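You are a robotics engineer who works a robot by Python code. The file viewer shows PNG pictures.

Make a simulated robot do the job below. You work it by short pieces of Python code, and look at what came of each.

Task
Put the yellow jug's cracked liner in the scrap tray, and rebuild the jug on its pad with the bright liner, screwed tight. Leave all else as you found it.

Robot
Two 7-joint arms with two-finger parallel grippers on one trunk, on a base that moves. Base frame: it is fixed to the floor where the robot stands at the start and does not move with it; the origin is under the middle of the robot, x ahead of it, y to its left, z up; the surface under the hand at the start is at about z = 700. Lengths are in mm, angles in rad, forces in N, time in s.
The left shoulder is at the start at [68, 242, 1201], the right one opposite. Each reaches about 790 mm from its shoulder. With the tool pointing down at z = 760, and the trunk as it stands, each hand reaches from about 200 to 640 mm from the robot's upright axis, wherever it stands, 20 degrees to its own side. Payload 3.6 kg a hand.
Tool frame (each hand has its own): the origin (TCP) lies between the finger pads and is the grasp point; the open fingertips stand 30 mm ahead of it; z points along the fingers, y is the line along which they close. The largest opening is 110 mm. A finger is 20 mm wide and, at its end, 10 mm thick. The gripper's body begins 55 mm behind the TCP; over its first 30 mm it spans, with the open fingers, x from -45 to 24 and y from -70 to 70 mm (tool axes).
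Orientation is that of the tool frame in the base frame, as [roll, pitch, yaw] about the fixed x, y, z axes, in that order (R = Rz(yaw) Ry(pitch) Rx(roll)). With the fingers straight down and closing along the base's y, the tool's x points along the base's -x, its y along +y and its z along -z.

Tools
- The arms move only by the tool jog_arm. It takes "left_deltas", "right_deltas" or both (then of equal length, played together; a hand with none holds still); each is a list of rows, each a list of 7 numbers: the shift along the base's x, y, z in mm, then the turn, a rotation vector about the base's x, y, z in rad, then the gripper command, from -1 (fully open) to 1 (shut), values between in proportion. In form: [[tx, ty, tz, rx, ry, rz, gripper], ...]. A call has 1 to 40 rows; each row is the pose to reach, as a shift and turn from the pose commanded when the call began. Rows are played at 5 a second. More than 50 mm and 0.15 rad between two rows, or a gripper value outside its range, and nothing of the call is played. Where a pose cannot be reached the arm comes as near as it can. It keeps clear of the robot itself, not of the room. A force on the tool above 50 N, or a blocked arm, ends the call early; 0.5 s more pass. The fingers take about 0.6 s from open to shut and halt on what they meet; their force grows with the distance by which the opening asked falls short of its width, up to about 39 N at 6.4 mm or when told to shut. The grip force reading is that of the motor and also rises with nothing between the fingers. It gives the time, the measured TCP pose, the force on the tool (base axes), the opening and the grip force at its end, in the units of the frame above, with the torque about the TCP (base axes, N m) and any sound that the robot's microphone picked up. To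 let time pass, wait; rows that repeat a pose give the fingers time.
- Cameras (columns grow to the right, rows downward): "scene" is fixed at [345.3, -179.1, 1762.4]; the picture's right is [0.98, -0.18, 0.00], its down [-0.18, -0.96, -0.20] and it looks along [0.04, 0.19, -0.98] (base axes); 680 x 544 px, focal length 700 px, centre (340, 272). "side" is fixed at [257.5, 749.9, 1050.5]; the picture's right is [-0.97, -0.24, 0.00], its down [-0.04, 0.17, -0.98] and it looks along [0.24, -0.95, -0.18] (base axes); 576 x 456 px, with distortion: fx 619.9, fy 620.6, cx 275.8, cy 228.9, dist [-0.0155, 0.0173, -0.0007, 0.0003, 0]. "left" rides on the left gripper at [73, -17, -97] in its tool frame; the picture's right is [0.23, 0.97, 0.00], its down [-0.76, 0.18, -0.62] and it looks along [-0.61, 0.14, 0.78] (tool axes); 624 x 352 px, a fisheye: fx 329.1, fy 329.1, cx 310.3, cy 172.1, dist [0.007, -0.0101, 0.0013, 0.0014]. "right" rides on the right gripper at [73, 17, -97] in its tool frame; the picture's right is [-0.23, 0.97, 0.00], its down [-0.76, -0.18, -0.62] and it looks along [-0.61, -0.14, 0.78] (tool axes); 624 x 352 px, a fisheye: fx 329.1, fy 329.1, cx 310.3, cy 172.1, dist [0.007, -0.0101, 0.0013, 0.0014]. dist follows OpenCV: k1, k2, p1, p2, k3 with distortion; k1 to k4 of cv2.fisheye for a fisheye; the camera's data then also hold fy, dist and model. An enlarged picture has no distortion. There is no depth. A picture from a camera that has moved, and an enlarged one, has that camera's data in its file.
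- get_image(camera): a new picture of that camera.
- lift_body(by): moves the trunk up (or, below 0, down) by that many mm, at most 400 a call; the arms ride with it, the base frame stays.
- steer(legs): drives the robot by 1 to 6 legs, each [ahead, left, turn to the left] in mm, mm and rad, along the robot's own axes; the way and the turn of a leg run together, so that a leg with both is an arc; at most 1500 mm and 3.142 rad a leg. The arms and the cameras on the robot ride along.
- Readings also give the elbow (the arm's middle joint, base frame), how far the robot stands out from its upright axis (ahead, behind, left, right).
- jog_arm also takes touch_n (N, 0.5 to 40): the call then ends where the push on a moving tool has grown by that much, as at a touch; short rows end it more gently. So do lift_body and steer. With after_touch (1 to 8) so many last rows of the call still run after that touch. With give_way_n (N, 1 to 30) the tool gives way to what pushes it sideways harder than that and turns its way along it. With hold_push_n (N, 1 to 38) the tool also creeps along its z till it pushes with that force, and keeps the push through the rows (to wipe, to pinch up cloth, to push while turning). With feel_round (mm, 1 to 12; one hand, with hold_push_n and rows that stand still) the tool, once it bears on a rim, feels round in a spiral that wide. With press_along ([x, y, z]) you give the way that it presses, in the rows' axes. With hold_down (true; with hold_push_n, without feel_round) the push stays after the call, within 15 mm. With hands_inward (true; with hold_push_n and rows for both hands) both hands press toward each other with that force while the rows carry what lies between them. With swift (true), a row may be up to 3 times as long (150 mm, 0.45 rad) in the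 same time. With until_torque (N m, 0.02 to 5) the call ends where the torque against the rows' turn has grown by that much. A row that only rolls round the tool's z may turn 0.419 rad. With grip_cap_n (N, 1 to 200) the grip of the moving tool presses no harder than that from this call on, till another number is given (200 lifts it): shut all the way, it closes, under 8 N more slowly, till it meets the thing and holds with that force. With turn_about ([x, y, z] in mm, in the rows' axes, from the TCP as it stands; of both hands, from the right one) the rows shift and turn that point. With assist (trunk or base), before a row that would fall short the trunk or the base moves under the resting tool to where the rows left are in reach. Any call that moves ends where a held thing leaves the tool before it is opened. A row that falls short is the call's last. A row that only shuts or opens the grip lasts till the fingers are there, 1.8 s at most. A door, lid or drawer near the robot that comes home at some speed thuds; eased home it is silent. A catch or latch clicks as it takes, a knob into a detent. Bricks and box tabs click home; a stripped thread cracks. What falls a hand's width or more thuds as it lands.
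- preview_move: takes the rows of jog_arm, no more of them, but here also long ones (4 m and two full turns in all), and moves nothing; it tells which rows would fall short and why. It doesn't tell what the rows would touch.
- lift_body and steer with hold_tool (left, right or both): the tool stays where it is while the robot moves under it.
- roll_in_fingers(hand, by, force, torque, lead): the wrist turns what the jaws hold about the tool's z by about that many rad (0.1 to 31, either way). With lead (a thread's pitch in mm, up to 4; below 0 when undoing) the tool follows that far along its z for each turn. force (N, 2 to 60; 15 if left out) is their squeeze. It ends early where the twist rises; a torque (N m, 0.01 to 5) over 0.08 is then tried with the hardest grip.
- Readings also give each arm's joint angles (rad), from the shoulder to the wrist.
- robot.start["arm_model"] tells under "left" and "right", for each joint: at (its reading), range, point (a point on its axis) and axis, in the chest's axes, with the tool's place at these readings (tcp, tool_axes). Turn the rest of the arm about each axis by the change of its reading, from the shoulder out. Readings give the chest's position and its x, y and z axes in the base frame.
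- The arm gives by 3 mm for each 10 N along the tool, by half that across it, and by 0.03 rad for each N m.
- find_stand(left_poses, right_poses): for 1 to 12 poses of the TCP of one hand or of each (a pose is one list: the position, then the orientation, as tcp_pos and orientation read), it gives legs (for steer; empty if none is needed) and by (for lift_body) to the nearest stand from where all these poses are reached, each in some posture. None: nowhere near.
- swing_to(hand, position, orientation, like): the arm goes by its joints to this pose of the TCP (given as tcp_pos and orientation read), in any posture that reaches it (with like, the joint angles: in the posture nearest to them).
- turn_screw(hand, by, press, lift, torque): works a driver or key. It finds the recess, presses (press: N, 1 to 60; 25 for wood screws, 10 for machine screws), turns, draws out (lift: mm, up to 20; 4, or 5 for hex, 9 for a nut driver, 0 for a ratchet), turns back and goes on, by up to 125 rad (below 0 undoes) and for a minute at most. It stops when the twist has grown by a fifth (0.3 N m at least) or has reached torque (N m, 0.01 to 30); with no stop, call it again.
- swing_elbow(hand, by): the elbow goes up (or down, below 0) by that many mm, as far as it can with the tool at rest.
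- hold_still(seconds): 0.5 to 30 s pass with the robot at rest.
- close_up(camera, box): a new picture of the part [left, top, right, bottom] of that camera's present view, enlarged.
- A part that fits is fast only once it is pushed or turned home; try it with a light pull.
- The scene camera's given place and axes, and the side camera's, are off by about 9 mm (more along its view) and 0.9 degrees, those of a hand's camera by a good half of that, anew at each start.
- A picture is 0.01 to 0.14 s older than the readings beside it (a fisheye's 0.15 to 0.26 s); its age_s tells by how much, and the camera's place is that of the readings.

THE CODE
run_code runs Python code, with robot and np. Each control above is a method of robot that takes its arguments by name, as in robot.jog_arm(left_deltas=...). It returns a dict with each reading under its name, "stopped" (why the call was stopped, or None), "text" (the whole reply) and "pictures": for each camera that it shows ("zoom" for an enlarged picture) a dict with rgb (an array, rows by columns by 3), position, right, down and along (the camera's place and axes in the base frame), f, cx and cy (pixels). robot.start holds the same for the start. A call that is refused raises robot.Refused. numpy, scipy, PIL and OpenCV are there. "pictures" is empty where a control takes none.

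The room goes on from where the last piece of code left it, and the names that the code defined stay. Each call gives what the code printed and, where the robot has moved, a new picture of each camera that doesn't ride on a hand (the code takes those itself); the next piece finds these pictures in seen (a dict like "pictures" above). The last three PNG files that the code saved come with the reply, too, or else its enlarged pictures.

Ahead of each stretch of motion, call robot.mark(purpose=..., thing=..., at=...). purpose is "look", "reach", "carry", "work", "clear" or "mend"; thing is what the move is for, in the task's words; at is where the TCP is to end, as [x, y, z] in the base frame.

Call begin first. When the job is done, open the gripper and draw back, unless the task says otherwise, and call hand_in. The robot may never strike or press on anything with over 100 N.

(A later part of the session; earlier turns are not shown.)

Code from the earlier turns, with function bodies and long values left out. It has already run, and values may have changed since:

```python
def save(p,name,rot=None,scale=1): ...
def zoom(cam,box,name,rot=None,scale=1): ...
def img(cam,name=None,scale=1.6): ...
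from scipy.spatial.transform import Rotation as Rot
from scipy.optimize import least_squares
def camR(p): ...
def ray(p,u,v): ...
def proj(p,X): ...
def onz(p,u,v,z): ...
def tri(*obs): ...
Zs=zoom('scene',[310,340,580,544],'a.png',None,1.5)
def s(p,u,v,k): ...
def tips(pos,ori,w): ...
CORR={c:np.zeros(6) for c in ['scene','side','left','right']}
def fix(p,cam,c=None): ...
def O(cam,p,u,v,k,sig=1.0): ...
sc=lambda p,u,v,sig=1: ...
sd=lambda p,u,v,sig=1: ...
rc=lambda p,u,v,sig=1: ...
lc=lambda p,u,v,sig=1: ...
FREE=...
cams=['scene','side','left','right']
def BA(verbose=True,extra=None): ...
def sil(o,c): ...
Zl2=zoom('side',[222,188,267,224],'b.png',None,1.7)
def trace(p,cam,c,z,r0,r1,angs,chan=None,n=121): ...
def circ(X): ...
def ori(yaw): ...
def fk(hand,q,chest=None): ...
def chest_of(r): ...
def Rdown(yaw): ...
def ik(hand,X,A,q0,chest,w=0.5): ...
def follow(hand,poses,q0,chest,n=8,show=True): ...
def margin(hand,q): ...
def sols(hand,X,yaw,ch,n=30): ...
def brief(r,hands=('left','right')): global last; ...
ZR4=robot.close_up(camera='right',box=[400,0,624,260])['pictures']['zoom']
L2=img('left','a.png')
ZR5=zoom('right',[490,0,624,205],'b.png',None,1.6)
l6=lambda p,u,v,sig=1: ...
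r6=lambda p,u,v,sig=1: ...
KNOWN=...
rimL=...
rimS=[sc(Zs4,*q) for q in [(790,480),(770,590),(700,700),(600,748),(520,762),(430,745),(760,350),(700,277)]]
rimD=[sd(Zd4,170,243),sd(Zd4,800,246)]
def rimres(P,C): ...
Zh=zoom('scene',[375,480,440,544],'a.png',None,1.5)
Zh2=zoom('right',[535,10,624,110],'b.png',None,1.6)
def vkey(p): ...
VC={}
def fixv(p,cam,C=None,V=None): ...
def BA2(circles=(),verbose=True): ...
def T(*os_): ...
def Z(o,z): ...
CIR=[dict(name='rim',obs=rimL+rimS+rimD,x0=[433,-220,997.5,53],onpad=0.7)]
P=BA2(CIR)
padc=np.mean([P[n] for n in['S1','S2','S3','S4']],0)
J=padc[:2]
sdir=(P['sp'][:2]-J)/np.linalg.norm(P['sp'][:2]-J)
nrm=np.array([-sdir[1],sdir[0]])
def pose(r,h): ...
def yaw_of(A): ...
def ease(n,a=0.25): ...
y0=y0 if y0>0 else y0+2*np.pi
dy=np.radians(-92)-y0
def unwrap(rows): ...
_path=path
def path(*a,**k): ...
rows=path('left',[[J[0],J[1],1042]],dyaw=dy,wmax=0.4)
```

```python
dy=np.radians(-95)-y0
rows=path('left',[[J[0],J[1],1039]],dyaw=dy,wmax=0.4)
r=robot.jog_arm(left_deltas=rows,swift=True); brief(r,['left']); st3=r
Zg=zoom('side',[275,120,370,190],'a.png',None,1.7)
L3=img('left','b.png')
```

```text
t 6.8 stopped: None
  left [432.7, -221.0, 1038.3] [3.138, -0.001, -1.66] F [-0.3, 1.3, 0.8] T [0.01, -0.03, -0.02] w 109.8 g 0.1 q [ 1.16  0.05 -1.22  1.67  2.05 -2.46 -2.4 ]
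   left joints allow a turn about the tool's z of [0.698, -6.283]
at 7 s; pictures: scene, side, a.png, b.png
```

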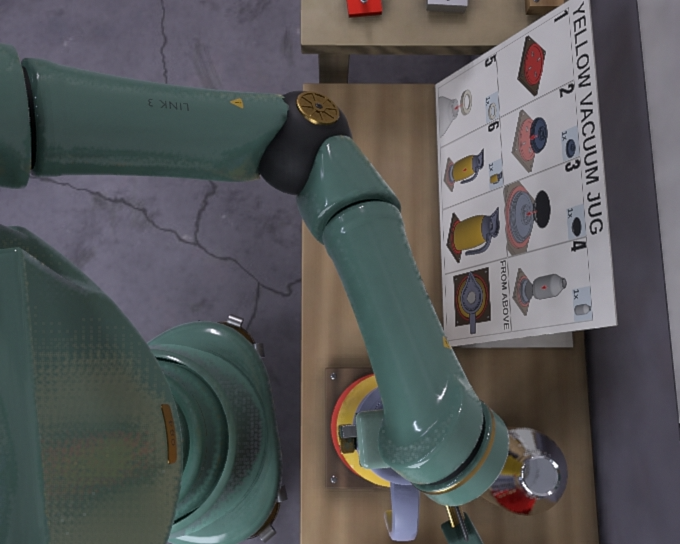

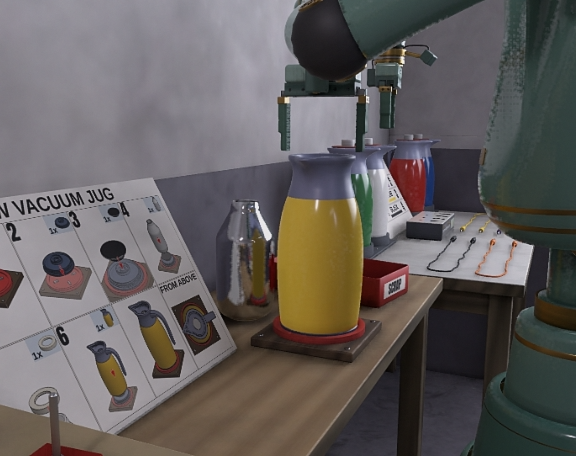

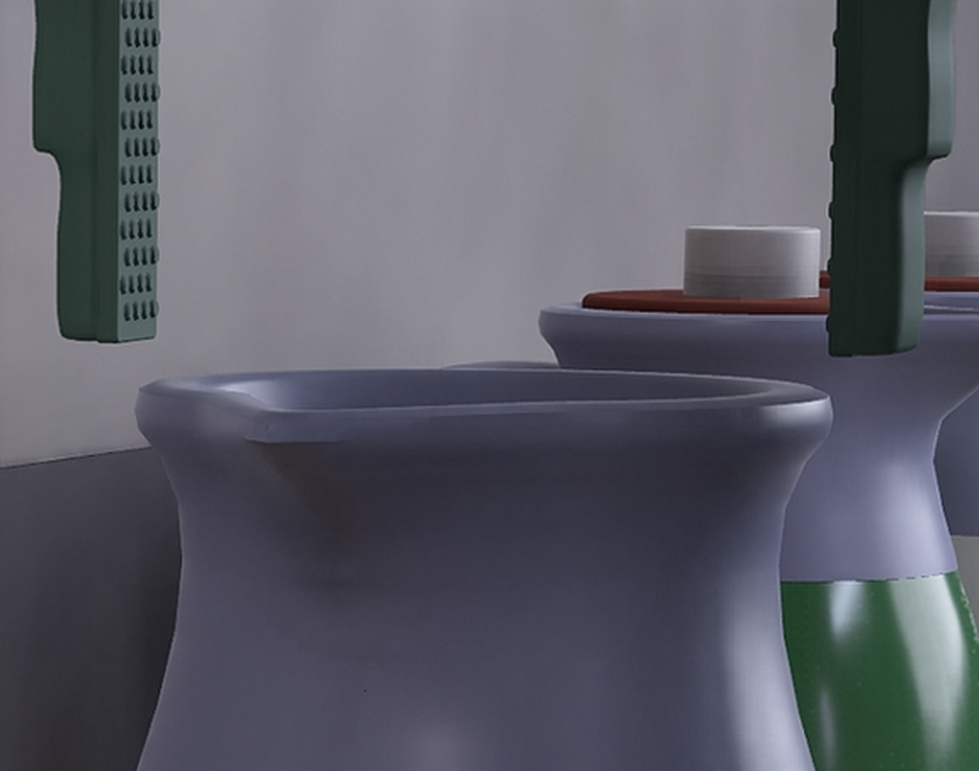

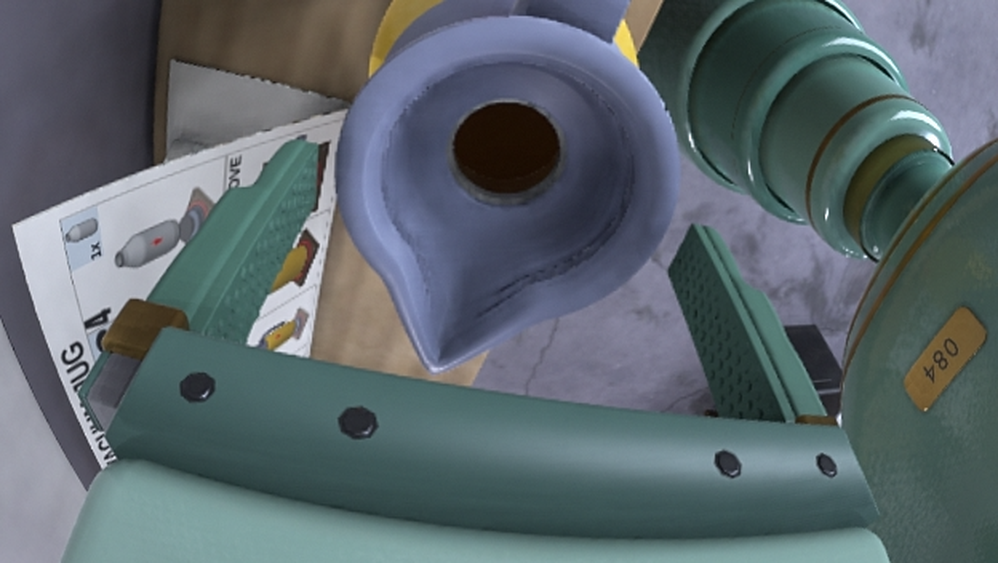

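```python
ZL5=zoom('left',[195,0,440,245],'a.png',None,1.6)
X3,A3=pose(st3,'left'); print(X3,st3['left_elbow'])
TL3=tips(st3['left_tcp_pos'],st3['left_orientation'],109.8)
for k in [(-1,-1,0),(-1,1,0),(1,-1,0),(1,1,0)]: print(k,proj(fix(Zg,'side'),TL3[k])*1.7)
print(sil(sd(Zg,135,410),J),sil(sd(Zg,832,415),J))
```

```text
[ 432.7 -221.  1038.3] [375.4, 52.0, 1145.2]
(-1, -1, 0) [[121.94 337.66]]
(-1, 1, 0) [[162.33 332.22]]
(1, -1, 0) [[821.95 349.21]]
(1, 1, 0) [[850.42 343.34]]
(52.8, 997.5) (-53.6, 997.6)
at 7 s; pictures: a.png
```

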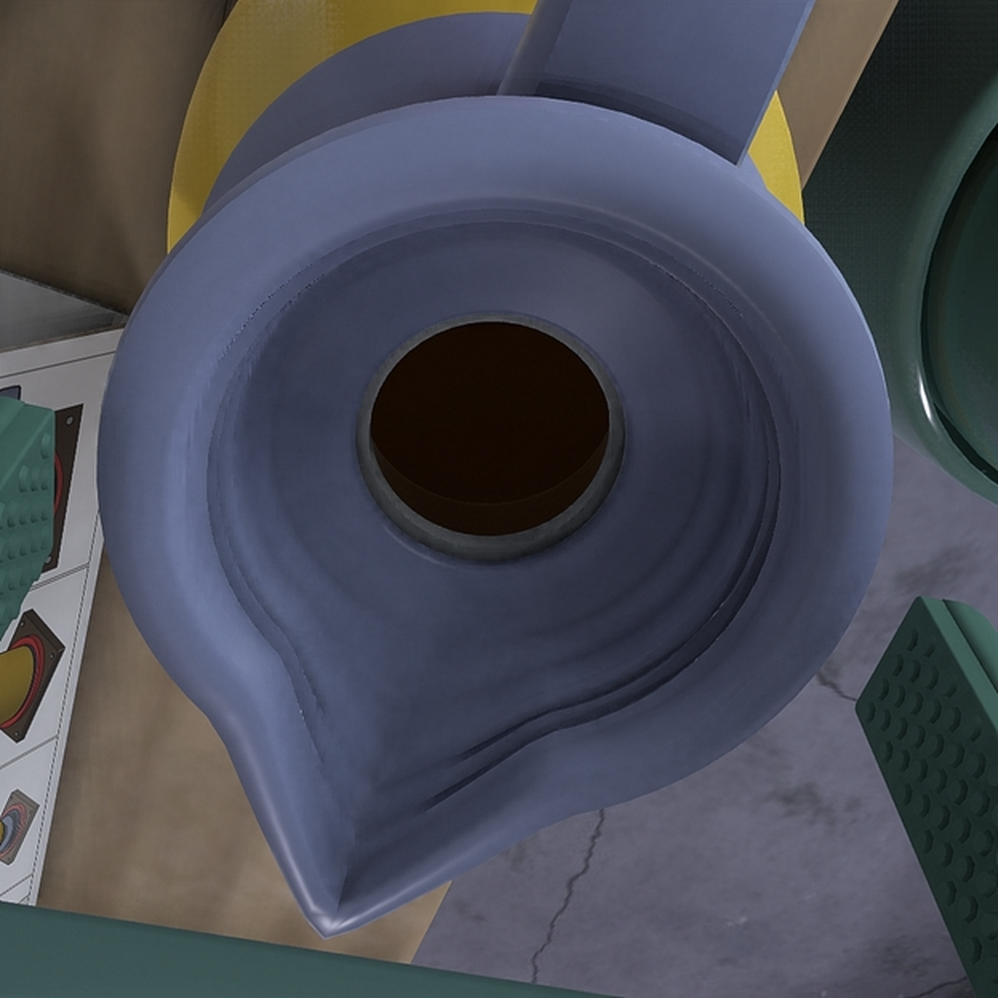

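```python
rim3=[l6(ZL5,*q) for q in [(97,470),(103,540),(130,617),(170,677),(105,385),(130,315),(170,255),(260,170),(380,112),(500,96),(620,112),(740,163),(810,232),(865,320),(891,430),(888,520),(860,605),(810,680),(740,745),(660,787)]]
for z in (996,997.5,999): print(z,circ(np.array([Z(o,z) for o in rim3]))[0])
print('spout',Z(l6(ZL5,326,937),997.5),P['sp'])
# finger check in this picture
for k in [(-1,-1,0),(-1,1,0),(1,-1,0),(1,1,0)]: print(k,proj(fix(ZL5,'left'),TL3[k])*1.6)
```

```text
996 [ 433.75 -219.51   53.88]
997.5 [ 433.92 -220.34   53.3 ]
999 [ 434.08 -221.18   52.72]
spout [ 450.85 -135.09  997.5 ] [ 447.75 -134.71  997.88]
(-1, -1, 0) [[ 67.26 553.15]]
(-1, 1, 0) [[ 71.1  407.49]]
(1, -1, 0) [[867.19 712.48]]
(1, 1, 0) [[935.21 594.71]]
at 7 s; pictures: none, as the robot has not moved
```

```python
rows=path('left',[[432.9,-220.4,994]],vmax=8)
r=robot.jog_arm(left_deltas=rows,touch_n=4); brief(r,['left'])
if not r['stopped']:
    r=robot.jog_arm(left_deltas=[[0,0,0,0,0,0,1]]*3); brief(r,['left'])
st4=r
Zg=zoom('side',[275,120,370,190],'a.png',None,1.7)
L4=img('left','b.png')
```

```text
t 9.3 stopped: None
  left [432.6, -220.5, 994.0] [-3.138, 0.001, -1.655] F [0.0, 0.4, -0.3] T [-0.01, 0.01, 0.01] w 109.8 g 0.0 q [ 1.03  0.04 -1.2   1.64  1.86 -2.42 -2.5 ]
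   left joints allow a turn about the tool's z of [0.698, -5.76]
t 10.4 stopped: None
  left [433.0, -220.7, 993.9] [-3.138, -0.001, -1.657] F [-0.3, 1.3, 1.9] T [0.0, 0.04, 0.0] w 104.8 g 38.7 q [ 1.03  0.04 -1.2   1.64  1.86 -2.42 -2.5 ]
   left joints allow a turn about the tool's z of [0.698, -5.76]
at 10 s; pictures: scene, side, a.png, b.png
```

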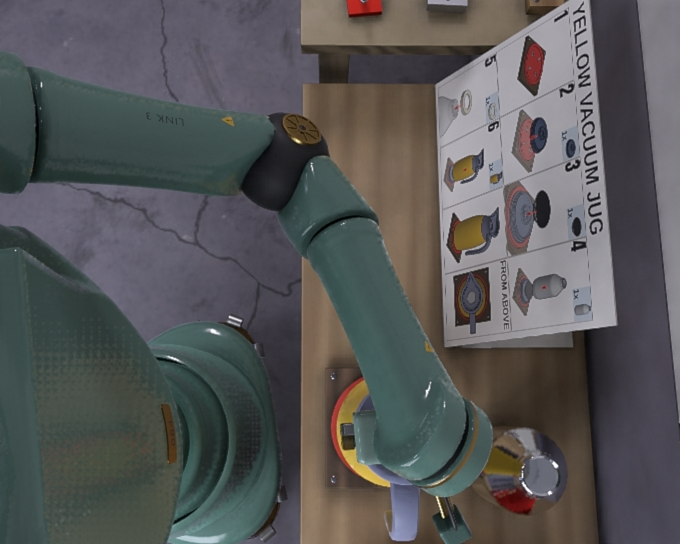

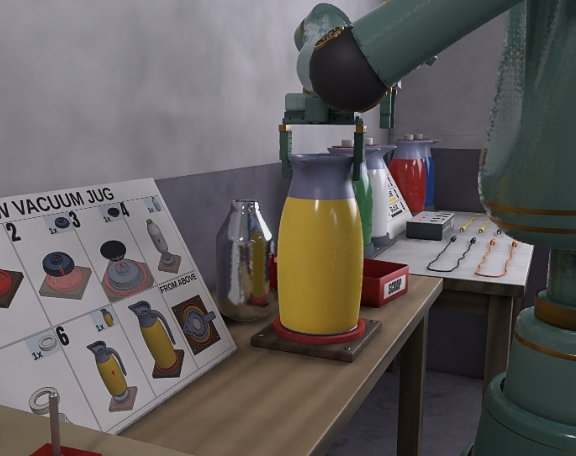

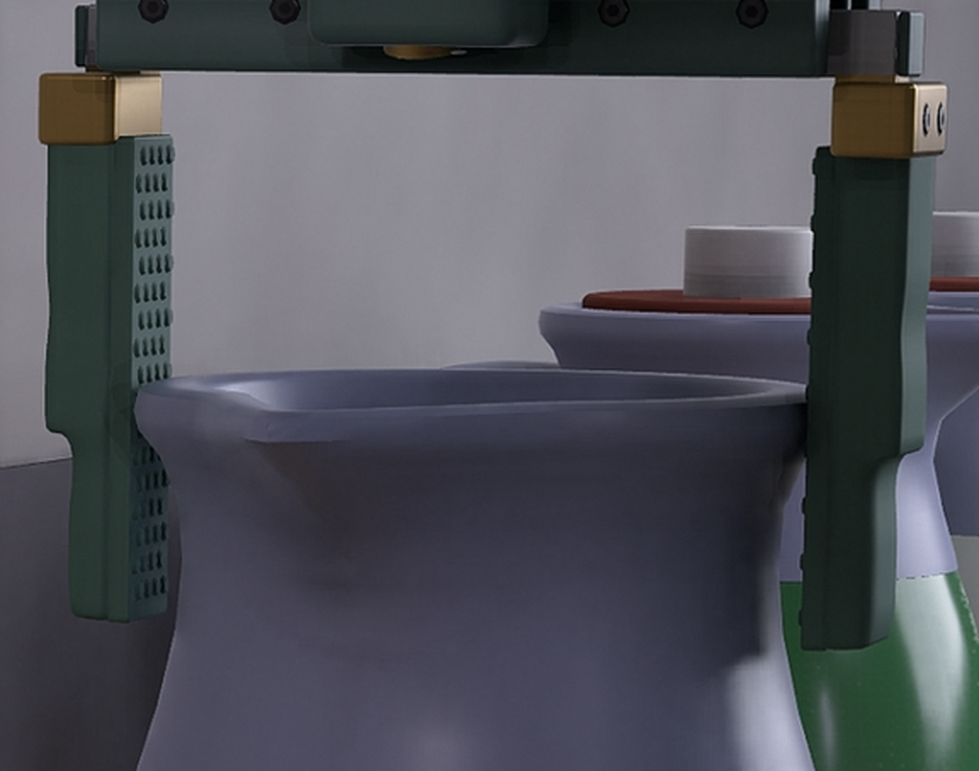

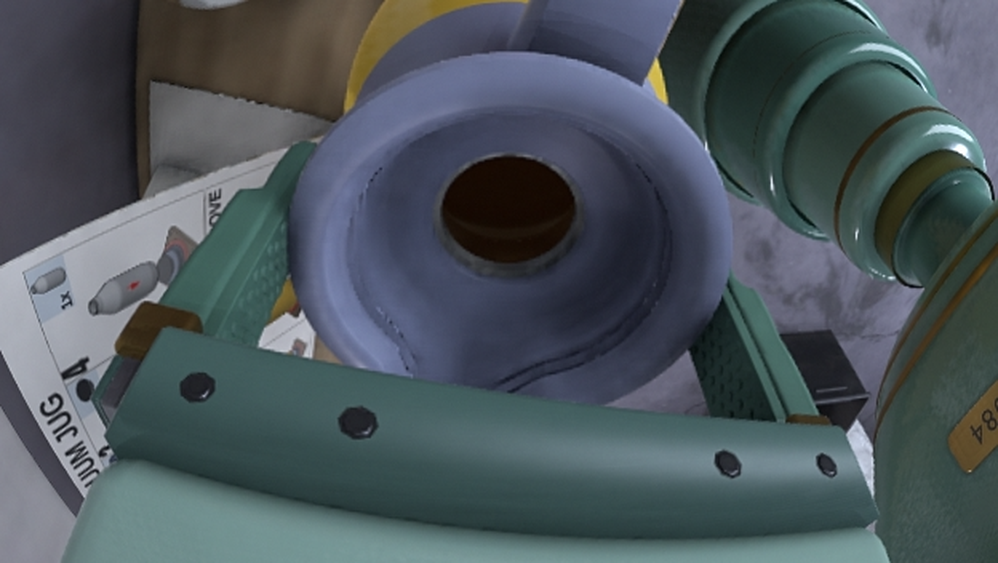

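```python
Zfoot0=zoom('side',[265,305,375,355],'b.png',None,1.7)
robot.mark(purpose='work',thing="unscrew the yellow jug's body",at=[433,-220.5,994])
rows=[[0,0,0,0,0,a,1] for a in (0.015,0.035,0.06,0.09)]
r=robot.jog_arm(left_deltas=rows,hold_push_n=6,until_torque=3.0); brief(r,['left']); print(r['text'][-600:])
Zfoot=zoom('side',[265,305,375,355],'c.png',None,1.7)
L=img('left','a.png')
```

```text
t 11.6 stopped: None
  left [432.4, -221.1, 994.1] [-3.138, 0.001, -1.586] F [-0.2, 0.0, 5.6] T [0.09, -0.02, -0.48] w 104.8 g 39.3 q [ 1.03  0.05 -1.2   1.64  1.86 -2.4  -2.44]
   left joints allow a turn about the tool's z of [0.698, -6.283]
, 1070.3]
right_orientation: [3.14, -0.005, 3.137]
right_ft_force: [-0.1, 0.1, 0.3]
right_ft_torque: [0.02, -0.05, -0.02]
right_width: 109.8
right_finger_force: 0.0
right_joint angles: [-0.031, 2.061, -0.318, 2.138, -1.641, 1.138, -3.012]
right_elbow: [130.0, -699.6, 1418.5]
left joints allow a turn about the tool's z of: [0.698, -6.283]
trunk travel left (down, up): [-398.0, 366.0]
robot x, y, heading: [46.0, -180.1, -0.006]
stands out: [455.0, 309.0, 305.0, 596.0]
chest position: [71.6, -179.9, 1284.1]
chest axes: [[0.9972, -0.0033, -0.0742], [0.0033, 1.0, 0.0003], [0.0742, -0.0006, 0.9972]]
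at 12 s; pictures: scene, side, b.png, c.png, a.png
```

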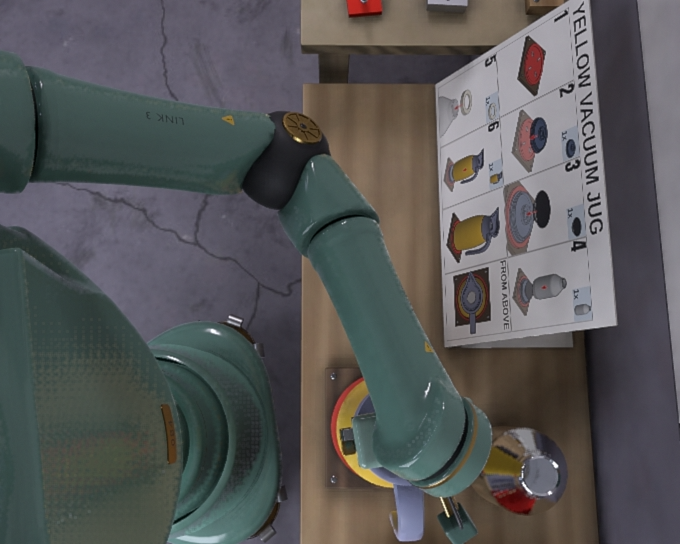

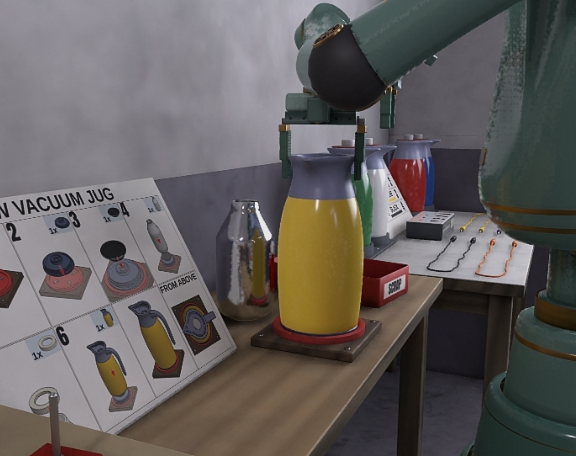

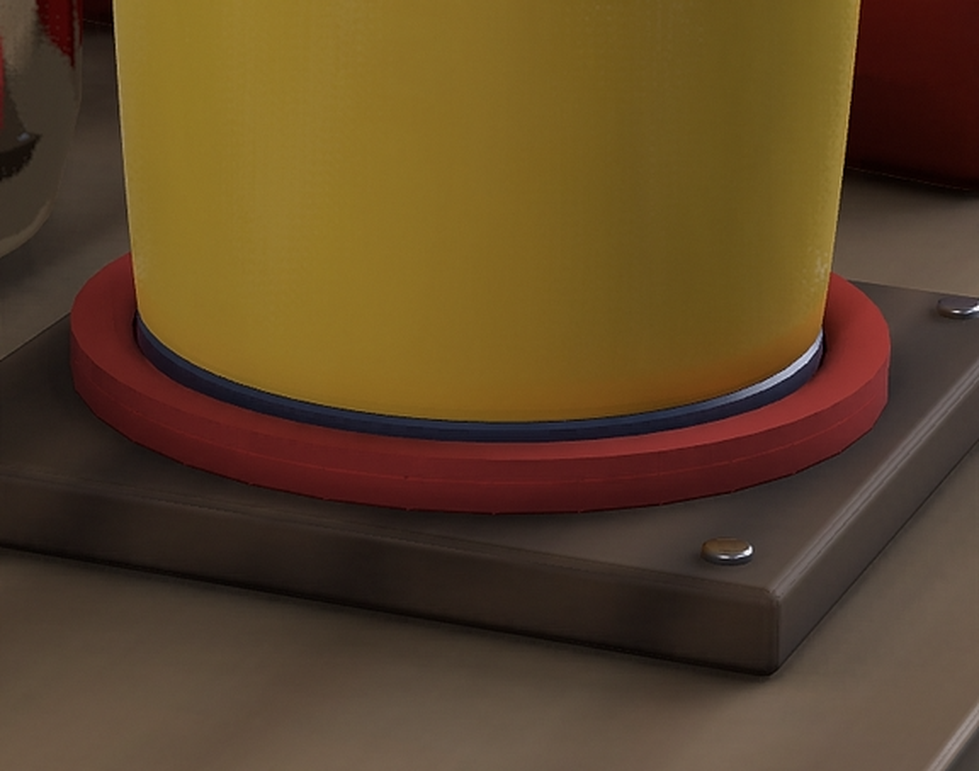

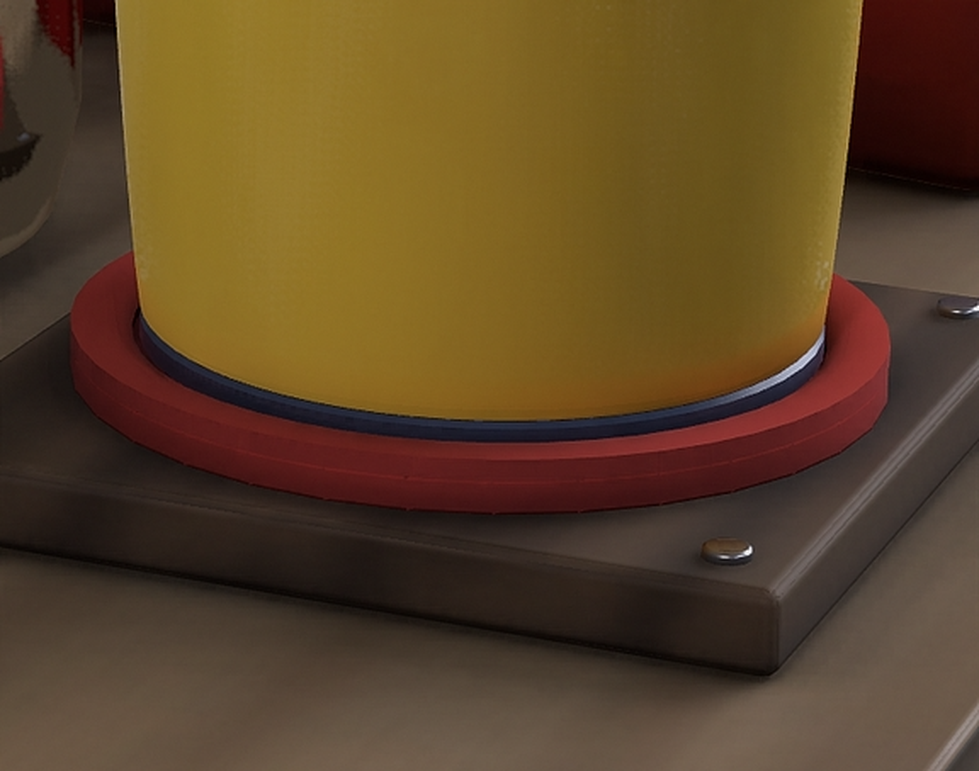

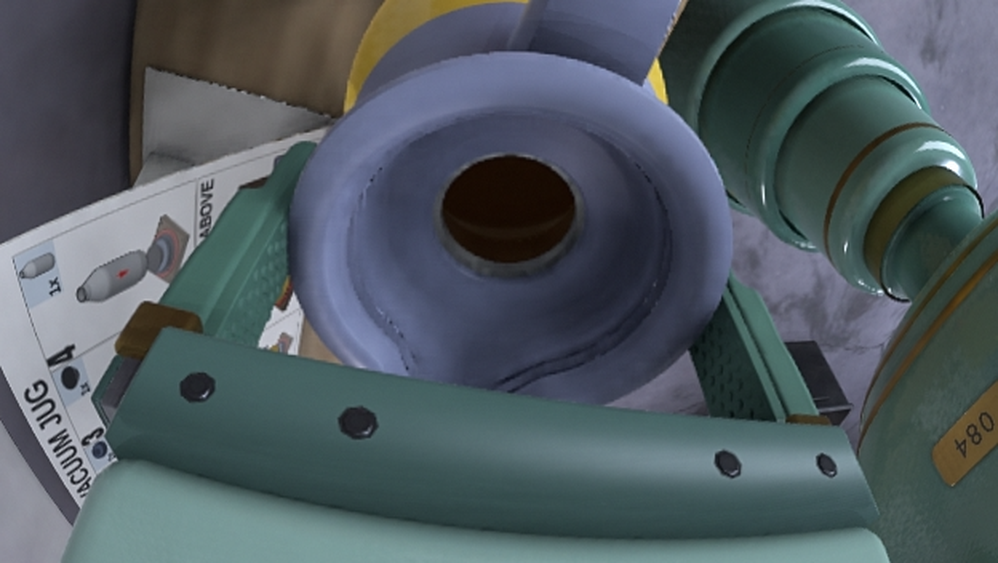

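```python
def roll(total,wmax=0.3,g=1,lead=0.):
    for n in range(2,41):
        u=ease(n,0.25 if n<14 else 0.15)
        if np.abs(np.diff(np.r_[0,u])*total).max()<=wmax: break
    return [[0,0,lead*total*x/(2*np.pi),0,0,total*x,g] for x in u]
r=robot.jog_arm(left_deltas=roll(0.85,0.14),hold_push_n=8,until_torque=2.5); brief(r,['left'])
Zfoot=zoom('side',[265,305,375,355],'c.png',None,1.7)
Zr=zoom('right',[490,0,624,205],'a.png',None,1.6)
Zs5=zoom('scene',[420,420,580,544],'b.png',None,1.5)
```

```text
t 13.7 stopped: None
  left [431.4, -219.2, 993.0] [-3.136, -0.003, -0.761] F [-1.8, 1.6, 7.0] T [0.02, -0.04, -1.51] w 101.6 g 39.1 q [ 1.12  0.08 -1.31  1.64  1.85 -2.24 -1.66]
   left joints allow a turn about the tool's z of [1.571, -5.411]
at 14 s; pictures: scene, side, c.png, a.png, b.png
```

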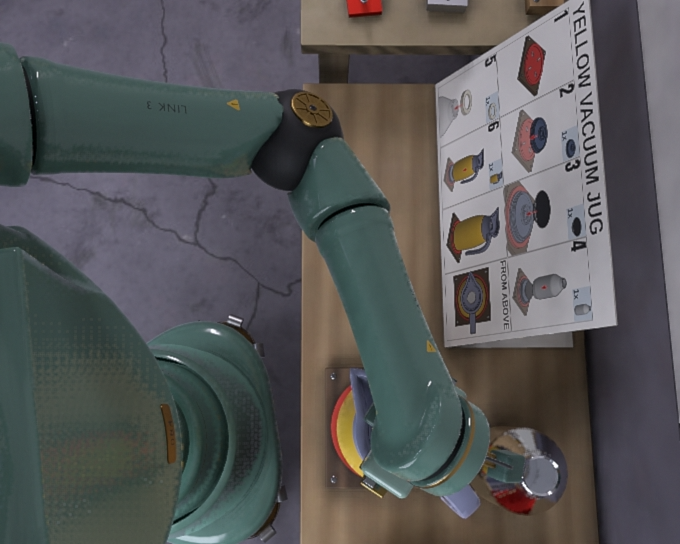

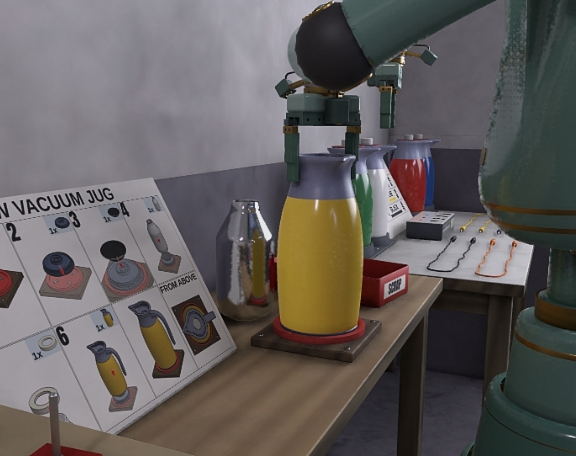

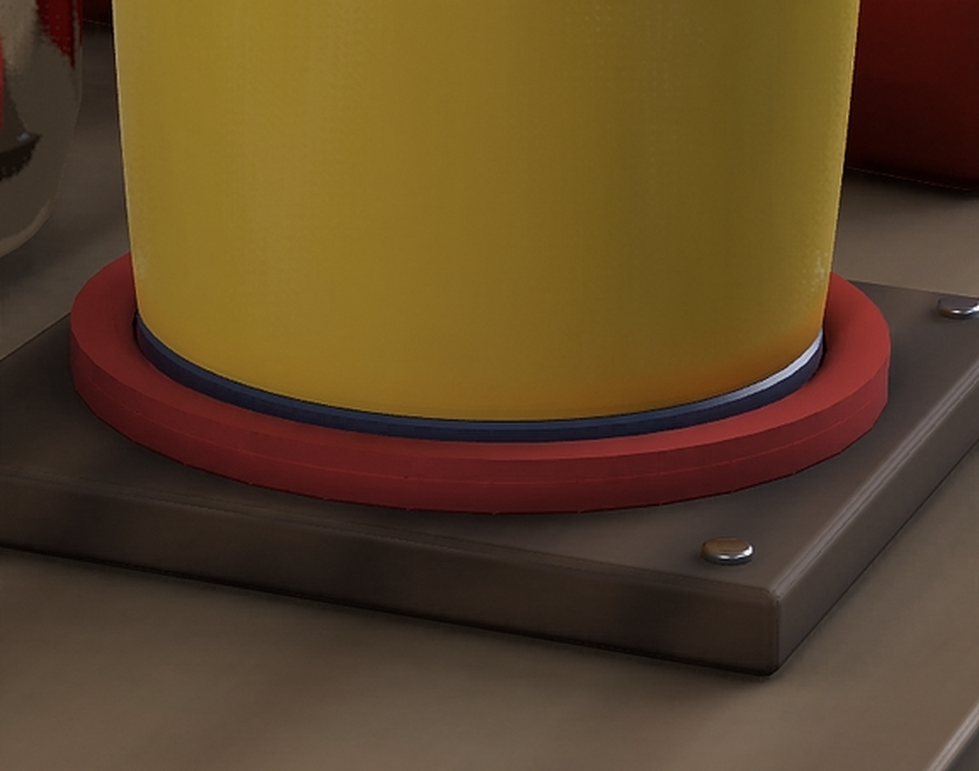

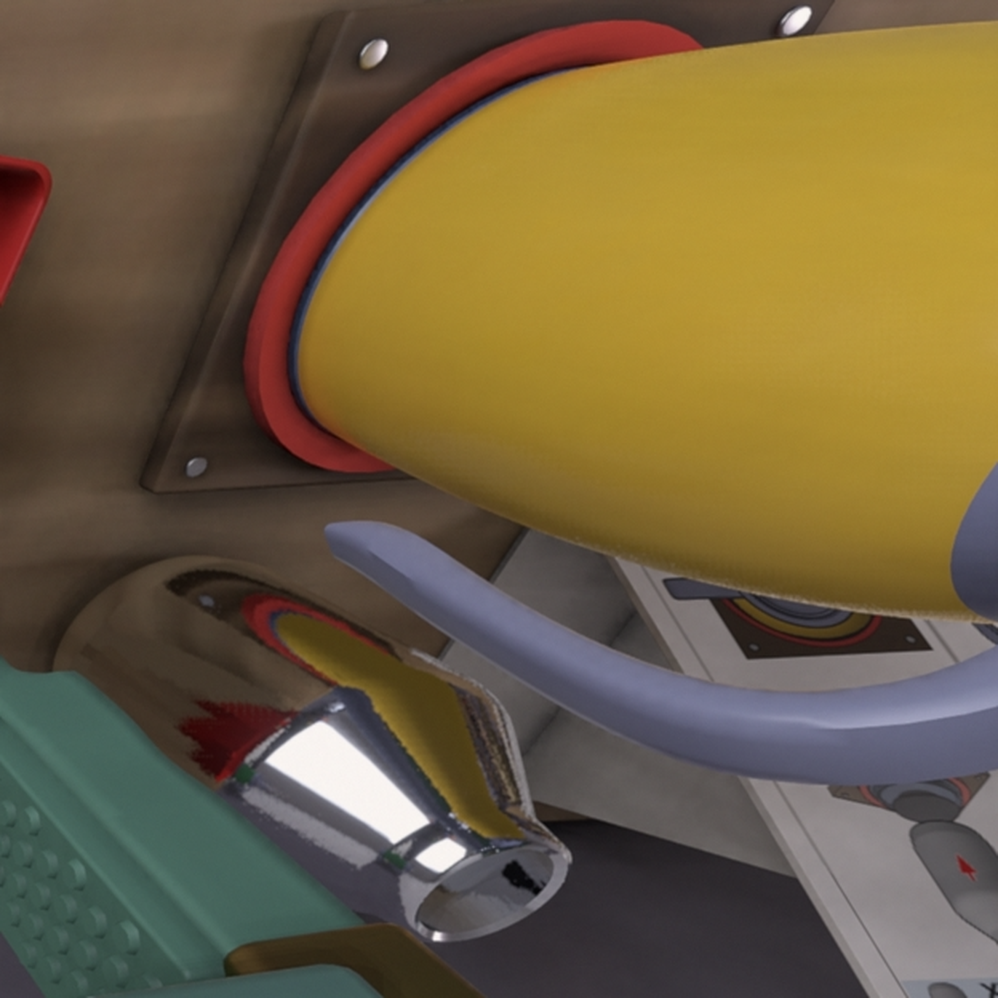

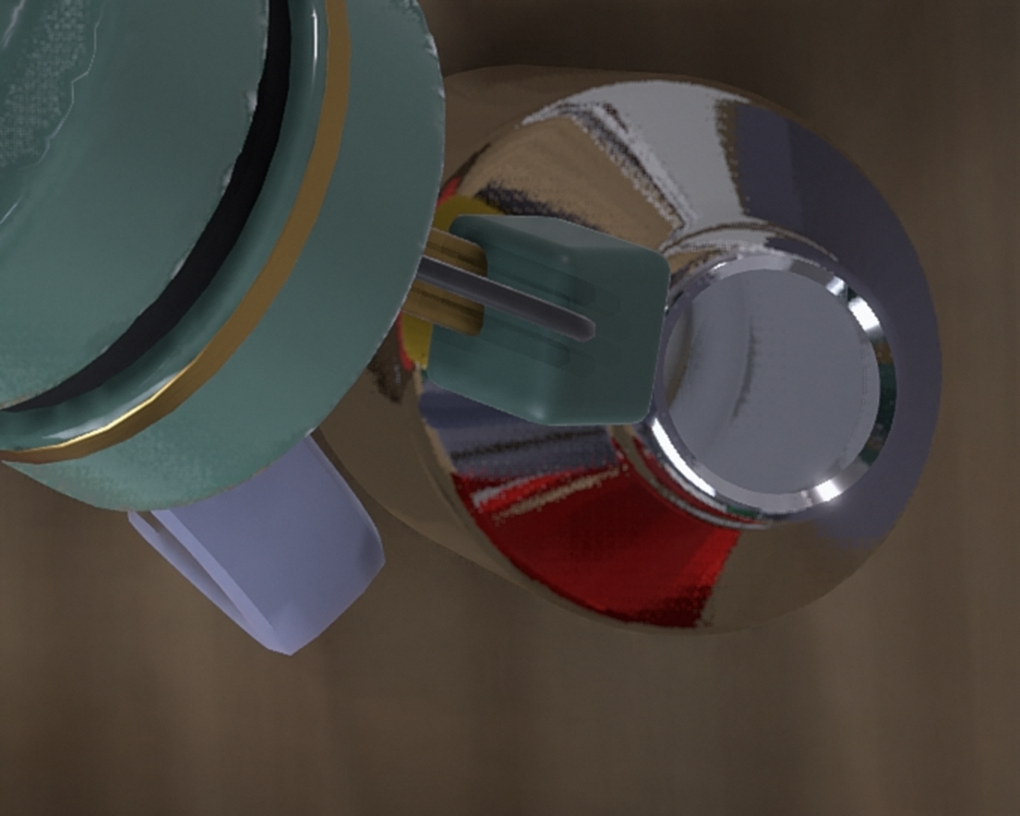

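```python
for q in [(290,654),(384,560)]:
    X=Z(sc(Zs5,*q),938); print(X,np.linalg.norm(X[:2]-J),np.degrees(np.arctan2(*(X[:2]-J)[::-1])))
L5=img('left','a.png')
Zg=zoom('side',[275,120,370,190],'b.png',None,1.7)
Zs6=zoom('scene',[320,360,420,500],'c.png',None,1.5)
print(last['text'][:700])
```

```text
[ 484.18 -325.39  938.  ] 116.88493319826753 -63.96825178009406
[ 503.49 -313.28  938.  ] 116.70106927082644 -52.77266147563554
time_s: 13.7
left_tcp_pos: [431.4, -219.2, 993.0]
left_orientation: [-3.136, -0.003, -0.761]
left_ft_force: [-1.8, 1.6, 7.0]
left_ft_torque: [0.02, -0.04, -1.51]
left_width: 101.6
left_finger_force: 39.1
left_joint angles: [1.124, 0.079, -1.312, 1.641, 1.855, -2.244, -1.66]
left_elbow: [367.2, 58.9, 1133.1]
right_tcp_pos: [362.7, -625.6, 1070.7]
right_orientation: [3.14, -0.005, 3.139]
right_ft_force: [0.9, -0.2, -0.4]
right_ft_torque: [0.02, 0.0, 0.03]
right_width: 109.8
right_finger_force: 0.1
right_joint angles: [-0.031, 2.061, -0.318, 2.138, -1.639, 1.138, -3.012]
right_elbow: [130.0, -699.6, 1418.5]
left joints allow a turn about the tool's z of: [1.571, -5.411]
trunk travel left (down,
at 14 s; pictures: a.png, b.png, c.png
```

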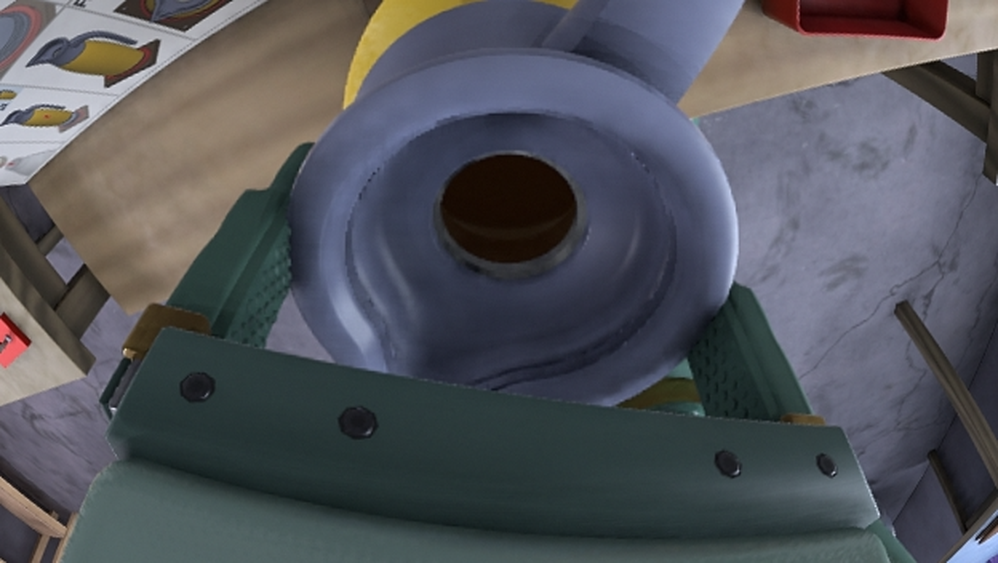

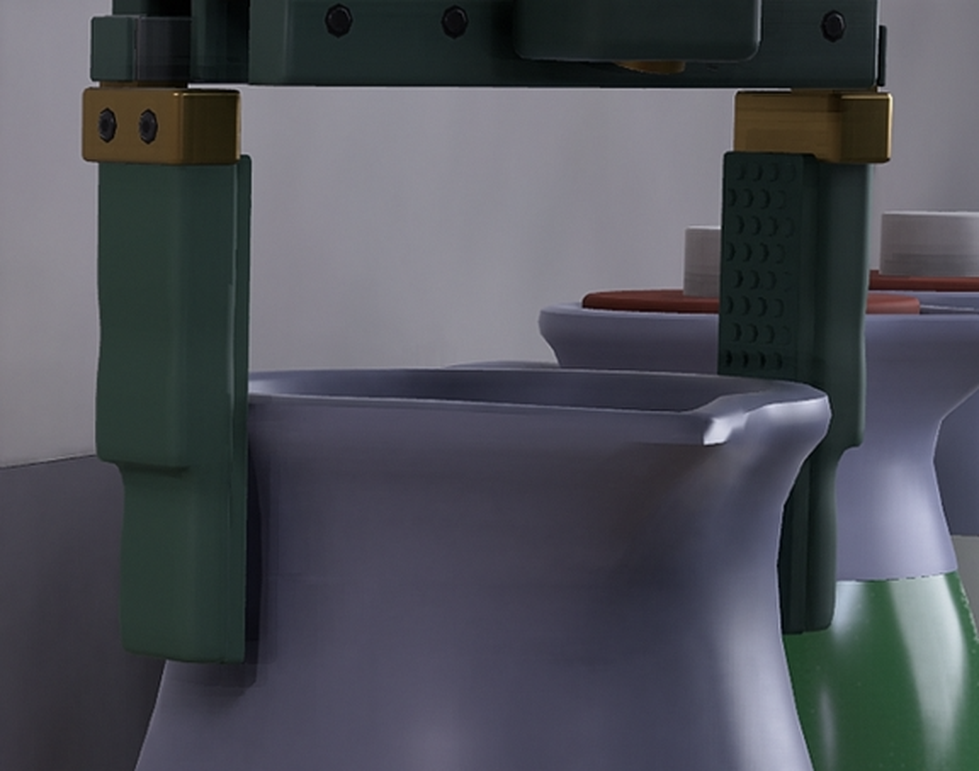

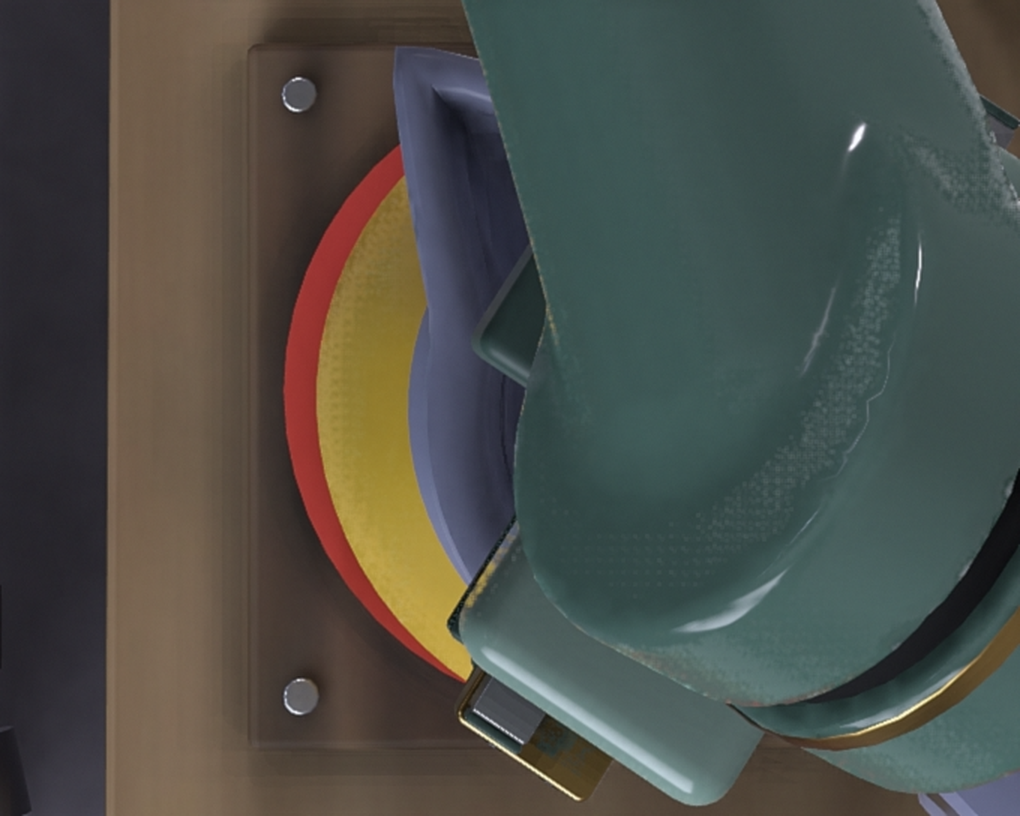

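```python
def jugangle():
    p=robot.close_up(camera='side',box=[275,120,370,190])['pictures']['zoom']; return p
Zfoot1=Zfoot
r=robot.jog_arm(left_deltas=[[0,0,0,0,0,a,1] for a in (0.02,0.045,0.07,0.095,0.12)],hold_push_n=5,until_torque=2.0); brief(r,['left'])
Zg=zoom('side',[275,120,370,190],'b.png',None,1.7)
L=img('left','a.png')
Zfoot=zoom('side',[265,305,375,355],'c.png',None,1.7)
```

```text
t 15.0 stopped: None
  left [431.2, -219.3, 993.1] [-3.137, -0.003, -0.641] F [-1.2, 1.4, 4.4] T [0.05, 0.03, -1.2] w 101.6 g 38.9 q [ 1.14  0.08 -1.33  1.64  1.86 -2.22 -1.54]
   left joints allow a turn about the tool's z of [1.745, -4.712]
at 15 s; pictures: scene, side, b.png, a.png, c.png
```

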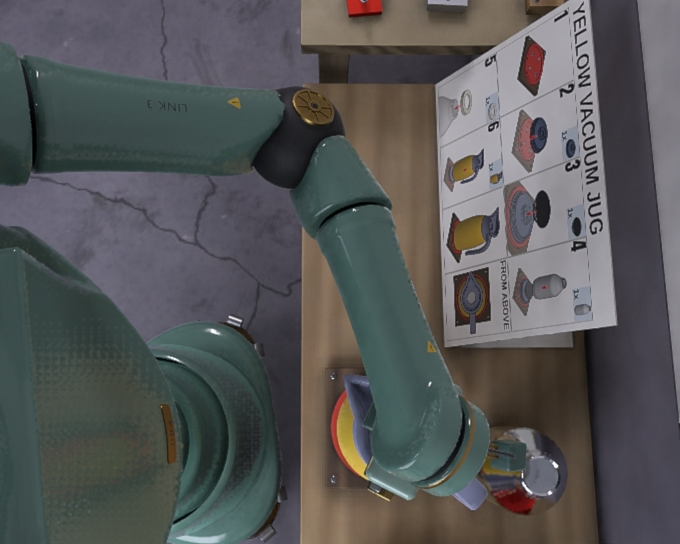

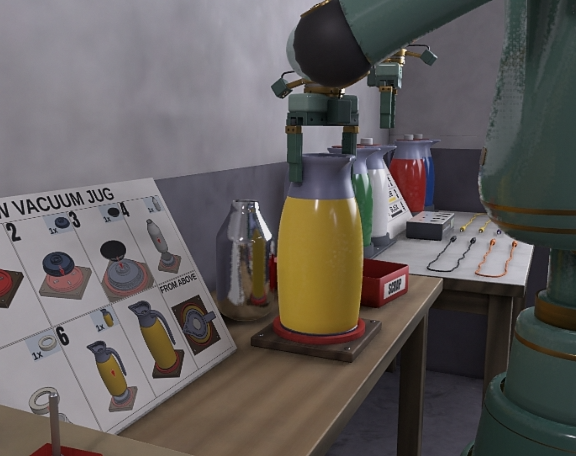

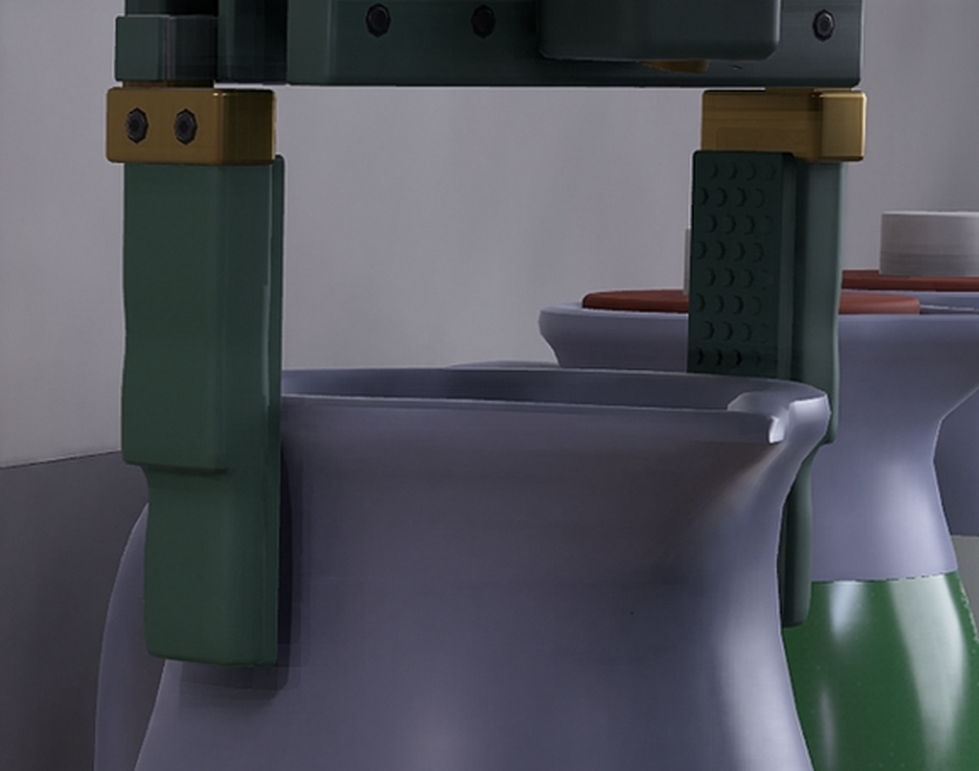

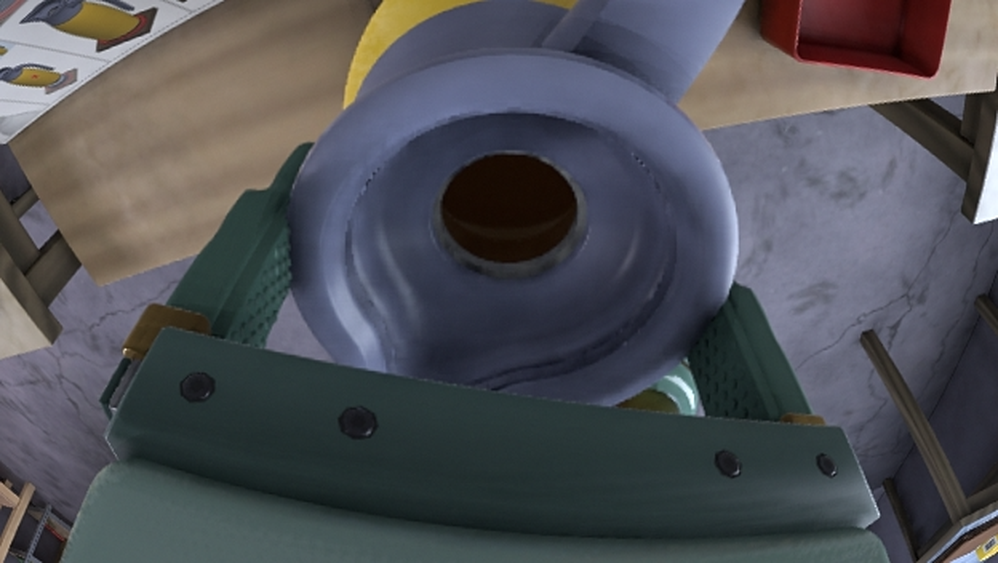

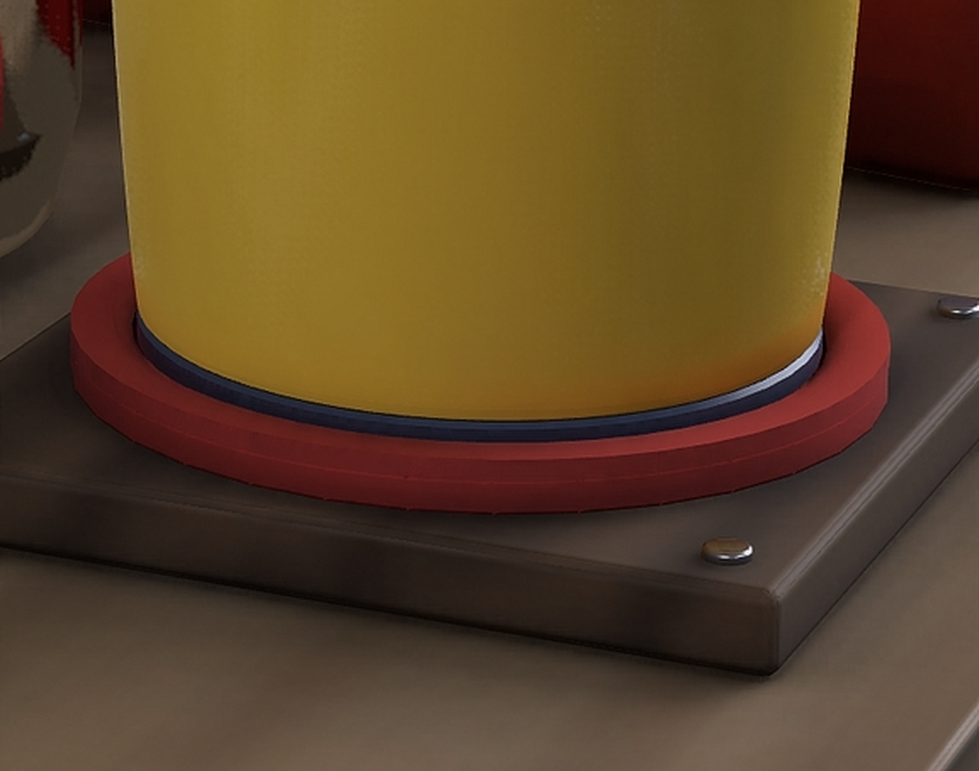

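```python
Zr2=zoom('right',[500,40,624,170],'a.png',None,1.6)
Zd5=zoom('side',[225,160,315,290],'b.png',None,1.7)
Zs5b=zoom('scene',[420,420,580,544],'c.png',None,1.5)
print([proj(fix(Zr,'right'),P[k])*1.6 for k in('S3','S1','S4')])
def hprof(o,az,off):
    d_=np.array([np.cos(az),np.sin(az),0]); n=np.array([-d_[1],d_[0],0]); oo,d=ray(fixv(o[1],o[0]),o[2],o[3])
    t=(off+(np.r_[J,0]-oo)@n)/(d@n); X=oo+t*d; return round(float(np.linalg.norm(X[:2]-J)),1),round(float(X[2]),1)
print([hprof(r6(Zr,*q),np.radians(301.6),11) for q in [(332,554),(400,603),(480,662),(560,712),(680,765)]])
def sil2(o,c):
    oo,d=ray(fixv(o[1],o[0]),o[2],o[3]); c=np.array(c[:2]); t=((c-oo[:2])@d[:2])/(d[:2]@d[:2]); X=oo+t*d
    n=np.array([-d[1],d[0]]);n/=np.linalg.norm(n); return round(float((X[:2]-c)@n),1),round(float(X[2]),1)
sil=sil2
print([sil(r6(Zr,*q),P['lt']) for q in [(250,573),(330,613),(410,650),(470,678),(100,690),(160,750)]])
```

```text
[array([[372.9 ,  50.65]]), array([[792.98,  18.25]]), array([[195.01, 465.4 ]])]
[(107.6, 807.2), (112.0, 846.2), (116.8, 885.4), (118.7, 915.6), (116.4, 947.5)]
[(45.6, 727.4), (47.1, 776.8), (49.3, 817.2), (50.6, 843.5), (-31.7, 717.5), (-34.3, 774.4)]
at 15 s; pictures: a.png, b.png, c.png
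```

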